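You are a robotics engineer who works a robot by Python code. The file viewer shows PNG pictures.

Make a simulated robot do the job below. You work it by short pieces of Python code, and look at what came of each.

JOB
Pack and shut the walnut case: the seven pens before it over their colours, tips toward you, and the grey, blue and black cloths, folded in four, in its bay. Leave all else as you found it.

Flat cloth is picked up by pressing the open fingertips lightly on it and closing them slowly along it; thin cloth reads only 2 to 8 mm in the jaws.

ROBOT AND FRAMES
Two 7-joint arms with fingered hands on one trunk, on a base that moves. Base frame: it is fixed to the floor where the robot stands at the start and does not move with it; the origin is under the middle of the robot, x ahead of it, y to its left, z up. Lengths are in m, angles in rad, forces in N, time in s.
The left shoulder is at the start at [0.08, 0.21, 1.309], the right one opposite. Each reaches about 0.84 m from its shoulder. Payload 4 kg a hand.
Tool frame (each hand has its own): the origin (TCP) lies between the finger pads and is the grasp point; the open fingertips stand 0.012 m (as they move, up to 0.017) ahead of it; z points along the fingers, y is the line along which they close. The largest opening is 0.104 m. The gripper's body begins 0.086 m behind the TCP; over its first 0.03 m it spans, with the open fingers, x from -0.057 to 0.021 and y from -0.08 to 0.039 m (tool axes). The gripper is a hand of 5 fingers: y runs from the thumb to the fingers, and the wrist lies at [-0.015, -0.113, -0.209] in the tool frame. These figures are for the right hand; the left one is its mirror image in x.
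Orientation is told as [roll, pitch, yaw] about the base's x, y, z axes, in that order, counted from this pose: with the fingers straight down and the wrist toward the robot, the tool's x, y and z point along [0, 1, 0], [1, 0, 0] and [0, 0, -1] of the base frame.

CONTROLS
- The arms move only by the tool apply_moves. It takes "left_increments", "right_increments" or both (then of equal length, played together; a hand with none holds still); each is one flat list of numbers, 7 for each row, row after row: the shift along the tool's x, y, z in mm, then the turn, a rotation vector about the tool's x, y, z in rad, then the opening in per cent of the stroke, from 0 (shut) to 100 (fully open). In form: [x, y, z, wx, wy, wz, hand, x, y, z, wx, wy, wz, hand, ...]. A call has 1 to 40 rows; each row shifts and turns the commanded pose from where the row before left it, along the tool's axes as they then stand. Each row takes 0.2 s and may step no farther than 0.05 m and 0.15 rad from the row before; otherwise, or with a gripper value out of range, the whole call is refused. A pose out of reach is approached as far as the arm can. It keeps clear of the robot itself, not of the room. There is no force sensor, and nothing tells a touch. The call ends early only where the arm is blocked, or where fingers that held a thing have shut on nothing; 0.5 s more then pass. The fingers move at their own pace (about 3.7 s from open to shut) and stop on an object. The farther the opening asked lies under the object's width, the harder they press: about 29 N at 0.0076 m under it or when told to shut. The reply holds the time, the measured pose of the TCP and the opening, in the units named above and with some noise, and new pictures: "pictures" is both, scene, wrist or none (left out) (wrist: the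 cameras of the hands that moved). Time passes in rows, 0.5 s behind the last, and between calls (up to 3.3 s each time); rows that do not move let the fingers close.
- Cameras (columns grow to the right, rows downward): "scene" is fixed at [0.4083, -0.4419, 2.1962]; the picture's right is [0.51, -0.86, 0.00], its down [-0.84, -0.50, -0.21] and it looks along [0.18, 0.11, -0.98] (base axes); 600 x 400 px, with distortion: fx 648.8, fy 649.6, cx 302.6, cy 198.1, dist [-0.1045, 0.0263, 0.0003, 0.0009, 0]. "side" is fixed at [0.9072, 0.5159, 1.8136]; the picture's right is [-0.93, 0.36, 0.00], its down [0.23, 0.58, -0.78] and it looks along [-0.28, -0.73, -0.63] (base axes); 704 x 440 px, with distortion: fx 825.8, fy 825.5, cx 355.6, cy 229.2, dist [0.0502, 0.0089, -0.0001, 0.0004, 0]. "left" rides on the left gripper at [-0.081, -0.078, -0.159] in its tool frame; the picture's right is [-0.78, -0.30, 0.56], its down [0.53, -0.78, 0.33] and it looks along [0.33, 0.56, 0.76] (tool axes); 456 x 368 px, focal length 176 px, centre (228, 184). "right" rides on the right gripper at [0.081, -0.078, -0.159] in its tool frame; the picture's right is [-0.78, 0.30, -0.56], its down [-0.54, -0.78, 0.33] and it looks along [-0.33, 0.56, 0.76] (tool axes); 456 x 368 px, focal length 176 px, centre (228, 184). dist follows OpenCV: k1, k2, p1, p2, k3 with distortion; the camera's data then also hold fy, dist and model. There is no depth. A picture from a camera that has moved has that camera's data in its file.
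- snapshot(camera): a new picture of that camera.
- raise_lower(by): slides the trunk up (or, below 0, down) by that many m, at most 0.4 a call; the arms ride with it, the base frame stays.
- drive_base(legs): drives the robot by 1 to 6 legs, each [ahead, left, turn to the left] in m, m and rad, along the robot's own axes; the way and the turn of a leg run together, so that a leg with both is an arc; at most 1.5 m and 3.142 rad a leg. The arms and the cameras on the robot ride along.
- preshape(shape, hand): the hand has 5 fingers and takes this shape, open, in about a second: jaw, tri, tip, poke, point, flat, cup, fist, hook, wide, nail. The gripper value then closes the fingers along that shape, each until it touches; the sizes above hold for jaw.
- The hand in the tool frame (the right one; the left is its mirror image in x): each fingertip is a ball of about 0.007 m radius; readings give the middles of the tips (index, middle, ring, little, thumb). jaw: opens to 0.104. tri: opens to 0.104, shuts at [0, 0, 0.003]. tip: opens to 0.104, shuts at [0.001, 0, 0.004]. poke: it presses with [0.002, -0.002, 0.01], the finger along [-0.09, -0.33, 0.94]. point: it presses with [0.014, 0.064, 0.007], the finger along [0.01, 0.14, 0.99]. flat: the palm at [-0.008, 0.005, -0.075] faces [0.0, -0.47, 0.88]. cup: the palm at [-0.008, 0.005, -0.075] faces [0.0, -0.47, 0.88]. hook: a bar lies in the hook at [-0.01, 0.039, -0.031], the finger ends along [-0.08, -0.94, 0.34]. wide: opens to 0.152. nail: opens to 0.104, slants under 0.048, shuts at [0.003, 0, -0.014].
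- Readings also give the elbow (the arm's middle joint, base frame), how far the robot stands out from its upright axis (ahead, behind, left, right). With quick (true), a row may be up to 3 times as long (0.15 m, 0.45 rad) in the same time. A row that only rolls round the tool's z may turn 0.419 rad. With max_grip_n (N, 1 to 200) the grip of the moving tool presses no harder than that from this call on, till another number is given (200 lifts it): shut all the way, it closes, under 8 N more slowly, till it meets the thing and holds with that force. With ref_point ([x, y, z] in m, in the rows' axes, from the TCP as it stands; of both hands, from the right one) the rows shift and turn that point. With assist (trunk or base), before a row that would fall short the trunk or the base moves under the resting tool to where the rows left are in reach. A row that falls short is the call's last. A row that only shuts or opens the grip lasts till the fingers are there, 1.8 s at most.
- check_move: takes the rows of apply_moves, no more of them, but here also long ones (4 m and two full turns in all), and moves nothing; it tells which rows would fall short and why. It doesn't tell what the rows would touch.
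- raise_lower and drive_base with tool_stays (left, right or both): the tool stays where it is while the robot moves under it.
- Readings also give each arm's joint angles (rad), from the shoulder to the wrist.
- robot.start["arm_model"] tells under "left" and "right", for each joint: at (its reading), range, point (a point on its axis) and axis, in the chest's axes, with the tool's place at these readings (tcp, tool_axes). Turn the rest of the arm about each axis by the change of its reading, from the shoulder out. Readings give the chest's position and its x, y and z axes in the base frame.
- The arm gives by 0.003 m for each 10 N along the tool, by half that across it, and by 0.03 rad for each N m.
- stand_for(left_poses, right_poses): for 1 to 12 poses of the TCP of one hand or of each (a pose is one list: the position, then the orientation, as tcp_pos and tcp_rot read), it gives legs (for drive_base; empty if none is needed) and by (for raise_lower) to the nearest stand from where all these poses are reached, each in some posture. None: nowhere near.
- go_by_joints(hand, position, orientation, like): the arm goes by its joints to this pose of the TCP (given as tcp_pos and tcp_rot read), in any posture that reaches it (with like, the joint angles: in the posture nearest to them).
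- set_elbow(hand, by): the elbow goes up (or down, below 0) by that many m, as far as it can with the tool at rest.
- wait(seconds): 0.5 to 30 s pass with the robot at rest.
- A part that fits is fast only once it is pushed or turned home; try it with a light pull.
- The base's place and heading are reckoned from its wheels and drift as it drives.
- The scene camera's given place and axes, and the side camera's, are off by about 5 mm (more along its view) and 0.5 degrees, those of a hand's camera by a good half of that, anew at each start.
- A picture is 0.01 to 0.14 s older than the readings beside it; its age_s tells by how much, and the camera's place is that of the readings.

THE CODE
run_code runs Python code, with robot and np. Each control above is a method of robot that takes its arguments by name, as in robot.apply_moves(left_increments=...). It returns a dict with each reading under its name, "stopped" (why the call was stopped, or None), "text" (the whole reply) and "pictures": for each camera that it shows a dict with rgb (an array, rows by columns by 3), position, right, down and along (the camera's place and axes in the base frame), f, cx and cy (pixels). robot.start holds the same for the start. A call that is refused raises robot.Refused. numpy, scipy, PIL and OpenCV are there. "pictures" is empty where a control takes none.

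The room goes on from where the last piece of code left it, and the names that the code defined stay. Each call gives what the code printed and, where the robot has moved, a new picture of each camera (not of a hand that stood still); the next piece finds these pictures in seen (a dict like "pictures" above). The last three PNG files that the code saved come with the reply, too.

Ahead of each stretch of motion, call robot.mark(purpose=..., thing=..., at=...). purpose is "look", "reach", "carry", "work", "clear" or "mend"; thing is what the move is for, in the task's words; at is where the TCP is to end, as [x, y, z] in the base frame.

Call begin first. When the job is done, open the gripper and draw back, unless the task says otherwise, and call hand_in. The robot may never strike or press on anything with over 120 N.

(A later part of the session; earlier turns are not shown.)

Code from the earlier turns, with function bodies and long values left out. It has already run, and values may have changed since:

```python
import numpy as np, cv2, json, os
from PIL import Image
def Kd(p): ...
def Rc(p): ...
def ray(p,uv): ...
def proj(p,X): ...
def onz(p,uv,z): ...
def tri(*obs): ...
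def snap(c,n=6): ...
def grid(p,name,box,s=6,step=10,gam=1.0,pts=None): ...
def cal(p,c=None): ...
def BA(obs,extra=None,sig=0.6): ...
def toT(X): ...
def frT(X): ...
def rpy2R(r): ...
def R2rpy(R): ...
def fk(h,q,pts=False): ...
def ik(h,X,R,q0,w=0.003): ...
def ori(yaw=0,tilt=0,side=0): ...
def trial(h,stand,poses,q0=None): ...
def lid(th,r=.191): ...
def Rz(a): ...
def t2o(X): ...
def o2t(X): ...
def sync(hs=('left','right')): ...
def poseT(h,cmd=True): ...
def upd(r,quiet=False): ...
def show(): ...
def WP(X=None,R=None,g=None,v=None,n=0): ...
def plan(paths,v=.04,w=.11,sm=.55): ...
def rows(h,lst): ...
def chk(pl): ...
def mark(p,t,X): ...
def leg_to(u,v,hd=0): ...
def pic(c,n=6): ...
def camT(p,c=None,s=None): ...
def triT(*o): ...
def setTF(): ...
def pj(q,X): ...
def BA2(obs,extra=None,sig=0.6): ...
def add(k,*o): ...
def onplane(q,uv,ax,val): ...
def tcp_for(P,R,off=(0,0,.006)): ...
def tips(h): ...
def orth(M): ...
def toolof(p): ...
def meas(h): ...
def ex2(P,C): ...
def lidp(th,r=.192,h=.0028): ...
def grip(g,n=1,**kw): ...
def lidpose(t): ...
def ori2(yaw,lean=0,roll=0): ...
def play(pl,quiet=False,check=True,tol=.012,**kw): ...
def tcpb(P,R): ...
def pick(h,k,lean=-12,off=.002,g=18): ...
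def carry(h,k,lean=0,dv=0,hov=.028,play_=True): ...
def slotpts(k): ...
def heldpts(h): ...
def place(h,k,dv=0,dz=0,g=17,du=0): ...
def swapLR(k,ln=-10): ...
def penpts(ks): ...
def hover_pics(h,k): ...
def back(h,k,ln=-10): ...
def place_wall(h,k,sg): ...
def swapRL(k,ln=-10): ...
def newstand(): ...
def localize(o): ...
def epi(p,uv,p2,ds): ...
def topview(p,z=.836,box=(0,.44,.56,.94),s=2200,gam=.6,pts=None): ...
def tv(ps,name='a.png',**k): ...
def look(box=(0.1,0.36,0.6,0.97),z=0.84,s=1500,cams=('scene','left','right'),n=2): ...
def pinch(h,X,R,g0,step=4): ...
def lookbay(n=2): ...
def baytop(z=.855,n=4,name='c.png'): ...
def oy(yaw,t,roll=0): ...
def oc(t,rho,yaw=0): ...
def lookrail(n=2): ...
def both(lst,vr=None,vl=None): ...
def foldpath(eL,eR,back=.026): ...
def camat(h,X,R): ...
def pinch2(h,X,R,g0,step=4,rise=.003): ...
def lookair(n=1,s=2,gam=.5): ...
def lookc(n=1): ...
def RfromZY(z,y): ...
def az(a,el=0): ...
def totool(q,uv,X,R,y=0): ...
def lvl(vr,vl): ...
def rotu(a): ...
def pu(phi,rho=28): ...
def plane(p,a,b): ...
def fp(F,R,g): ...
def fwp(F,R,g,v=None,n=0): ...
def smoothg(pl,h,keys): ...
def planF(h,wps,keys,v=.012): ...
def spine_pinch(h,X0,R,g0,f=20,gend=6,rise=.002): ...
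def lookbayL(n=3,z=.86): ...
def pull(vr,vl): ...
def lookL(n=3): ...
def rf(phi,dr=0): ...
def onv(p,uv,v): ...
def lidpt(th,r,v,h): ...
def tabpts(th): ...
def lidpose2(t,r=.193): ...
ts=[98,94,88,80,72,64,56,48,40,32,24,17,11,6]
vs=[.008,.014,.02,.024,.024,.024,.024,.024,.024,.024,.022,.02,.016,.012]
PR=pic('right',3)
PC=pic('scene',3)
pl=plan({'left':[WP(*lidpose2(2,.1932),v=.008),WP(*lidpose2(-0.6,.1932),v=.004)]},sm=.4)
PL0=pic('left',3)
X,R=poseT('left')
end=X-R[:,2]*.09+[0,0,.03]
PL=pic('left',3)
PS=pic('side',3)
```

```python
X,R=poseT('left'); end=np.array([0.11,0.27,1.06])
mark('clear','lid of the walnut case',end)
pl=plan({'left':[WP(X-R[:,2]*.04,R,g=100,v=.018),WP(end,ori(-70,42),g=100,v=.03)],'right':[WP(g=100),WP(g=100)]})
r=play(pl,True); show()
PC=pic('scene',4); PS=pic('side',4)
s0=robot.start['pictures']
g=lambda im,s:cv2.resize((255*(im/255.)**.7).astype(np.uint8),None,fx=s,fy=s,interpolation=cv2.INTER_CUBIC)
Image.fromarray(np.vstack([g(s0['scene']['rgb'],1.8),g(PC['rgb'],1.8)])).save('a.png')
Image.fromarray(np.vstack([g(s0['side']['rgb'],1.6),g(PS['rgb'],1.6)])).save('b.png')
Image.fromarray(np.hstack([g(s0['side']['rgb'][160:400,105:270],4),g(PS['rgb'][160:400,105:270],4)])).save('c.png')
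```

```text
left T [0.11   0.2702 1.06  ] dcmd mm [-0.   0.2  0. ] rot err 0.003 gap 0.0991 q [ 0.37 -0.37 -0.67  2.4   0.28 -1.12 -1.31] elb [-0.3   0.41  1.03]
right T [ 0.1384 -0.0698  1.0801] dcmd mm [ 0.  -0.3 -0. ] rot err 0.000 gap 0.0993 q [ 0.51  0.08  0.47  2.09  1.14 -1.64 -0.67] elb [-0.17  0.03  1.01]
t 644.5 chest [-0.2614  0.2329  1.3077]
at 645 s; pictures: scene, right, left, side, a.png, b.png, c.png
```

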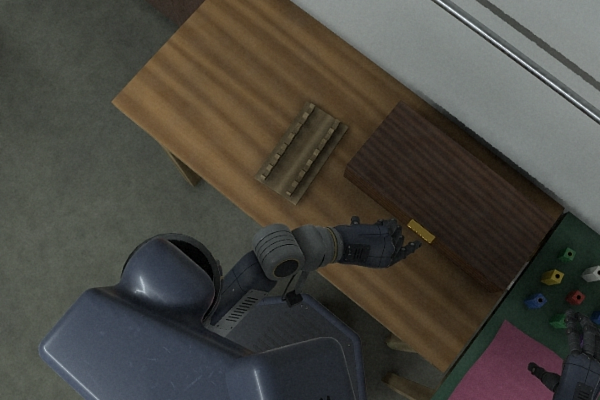

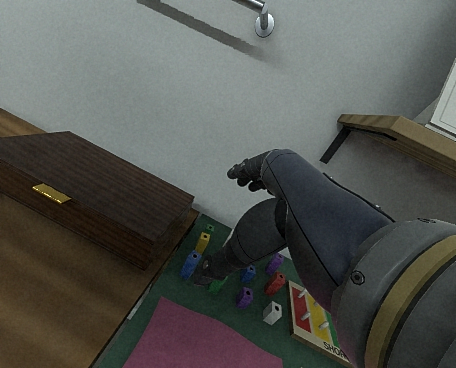

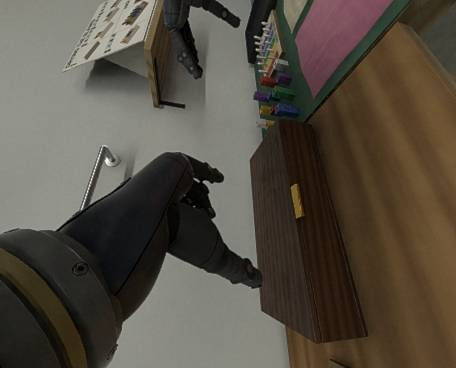

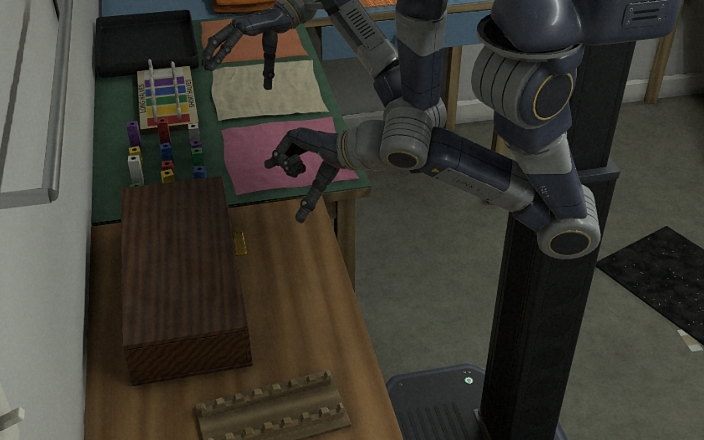

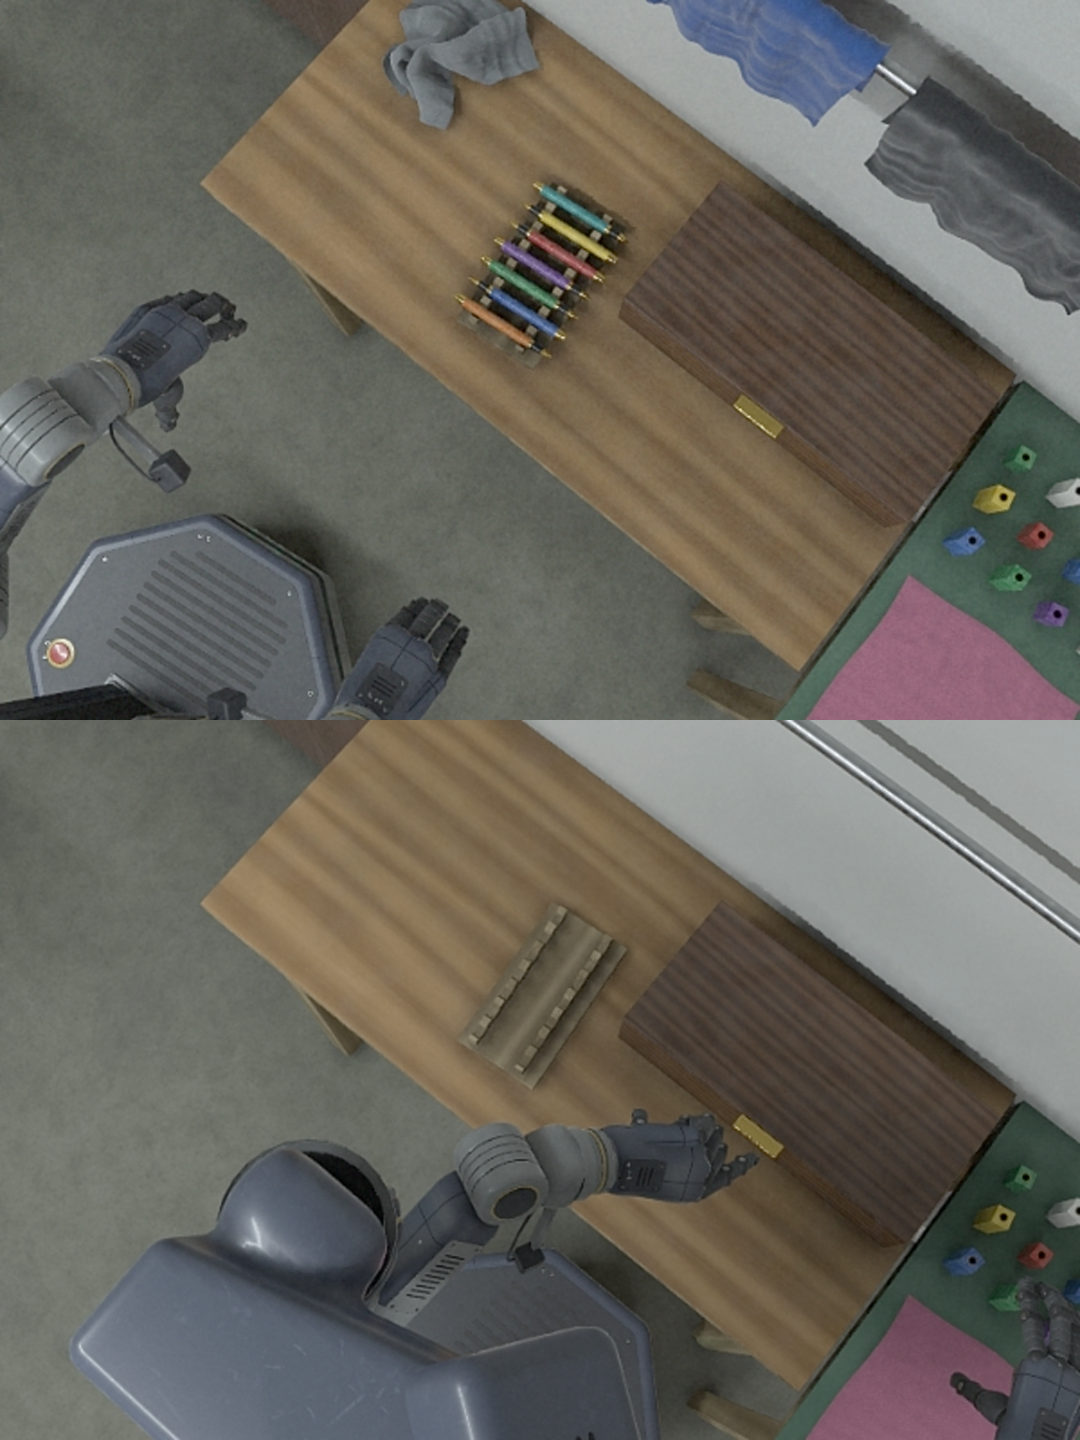

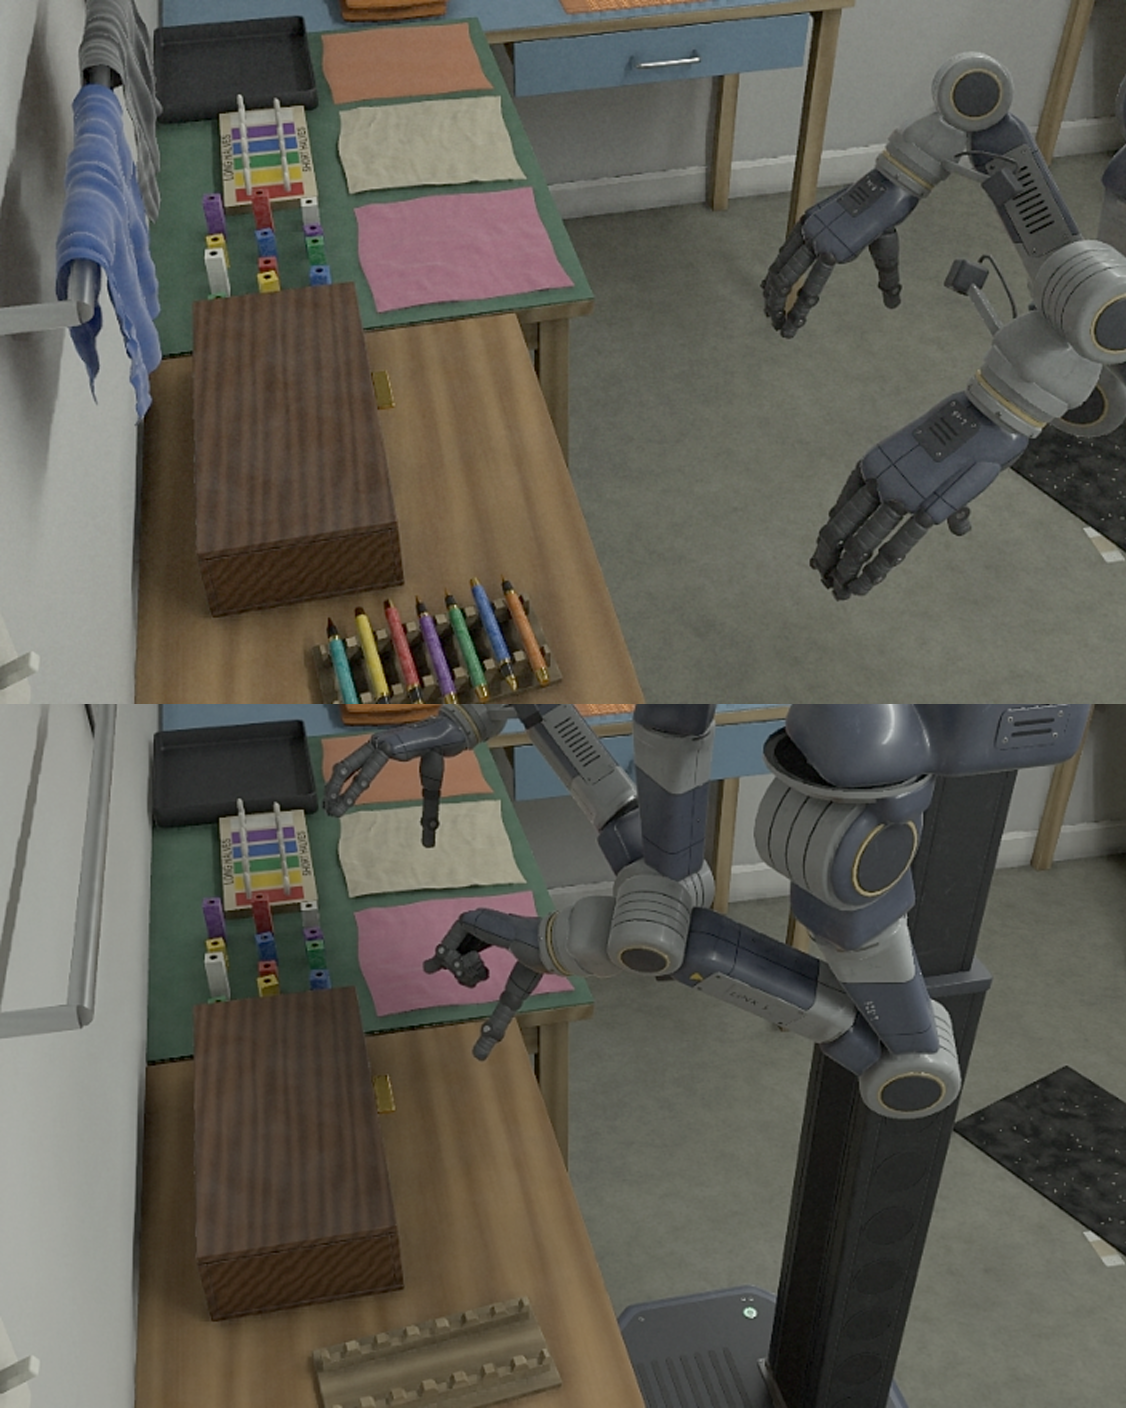

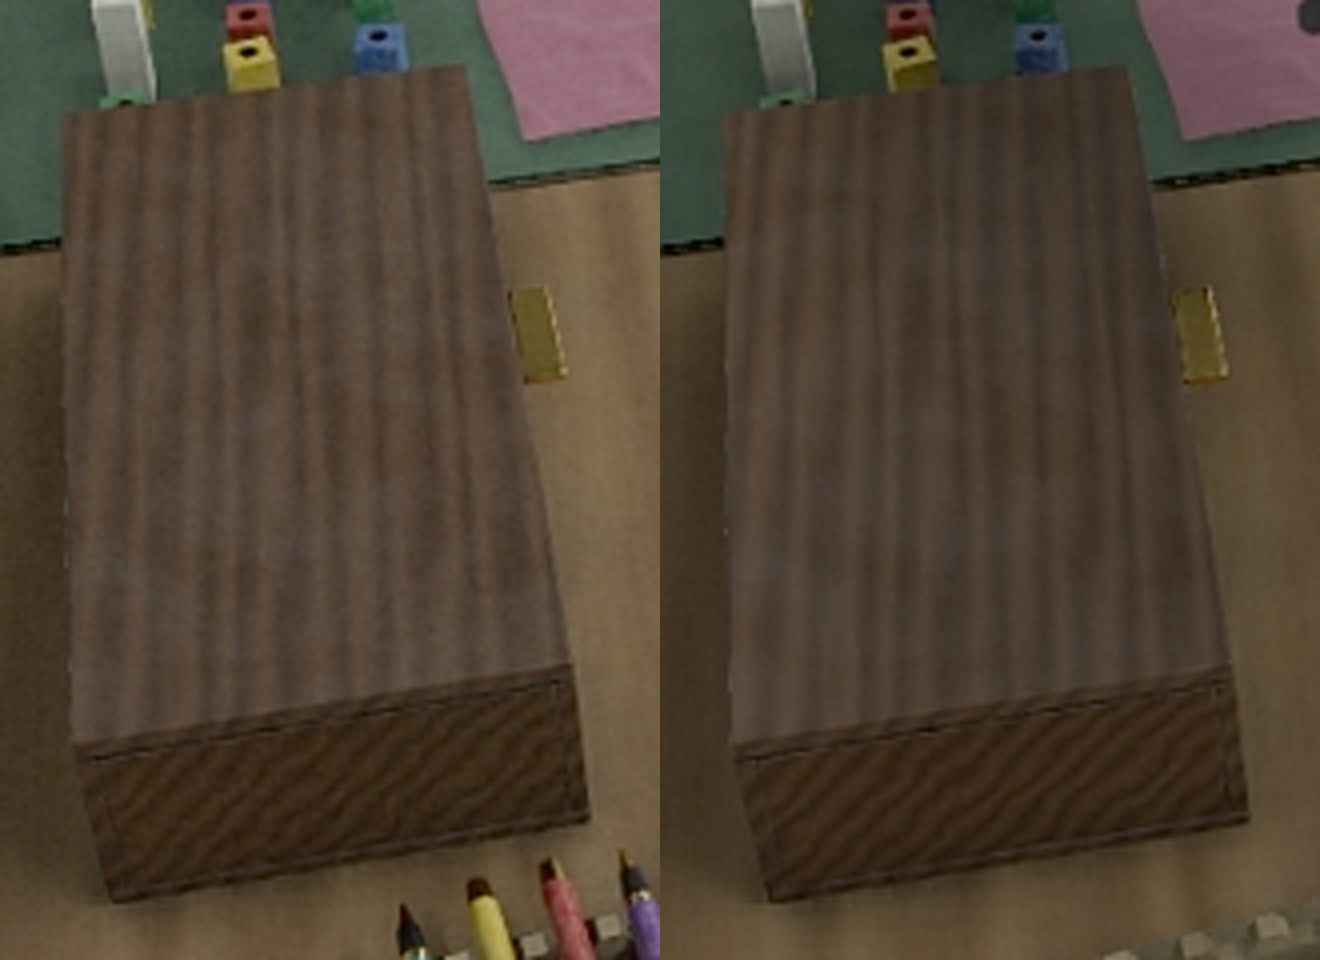

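Request:
hand_in()

```text
Handed in.
```

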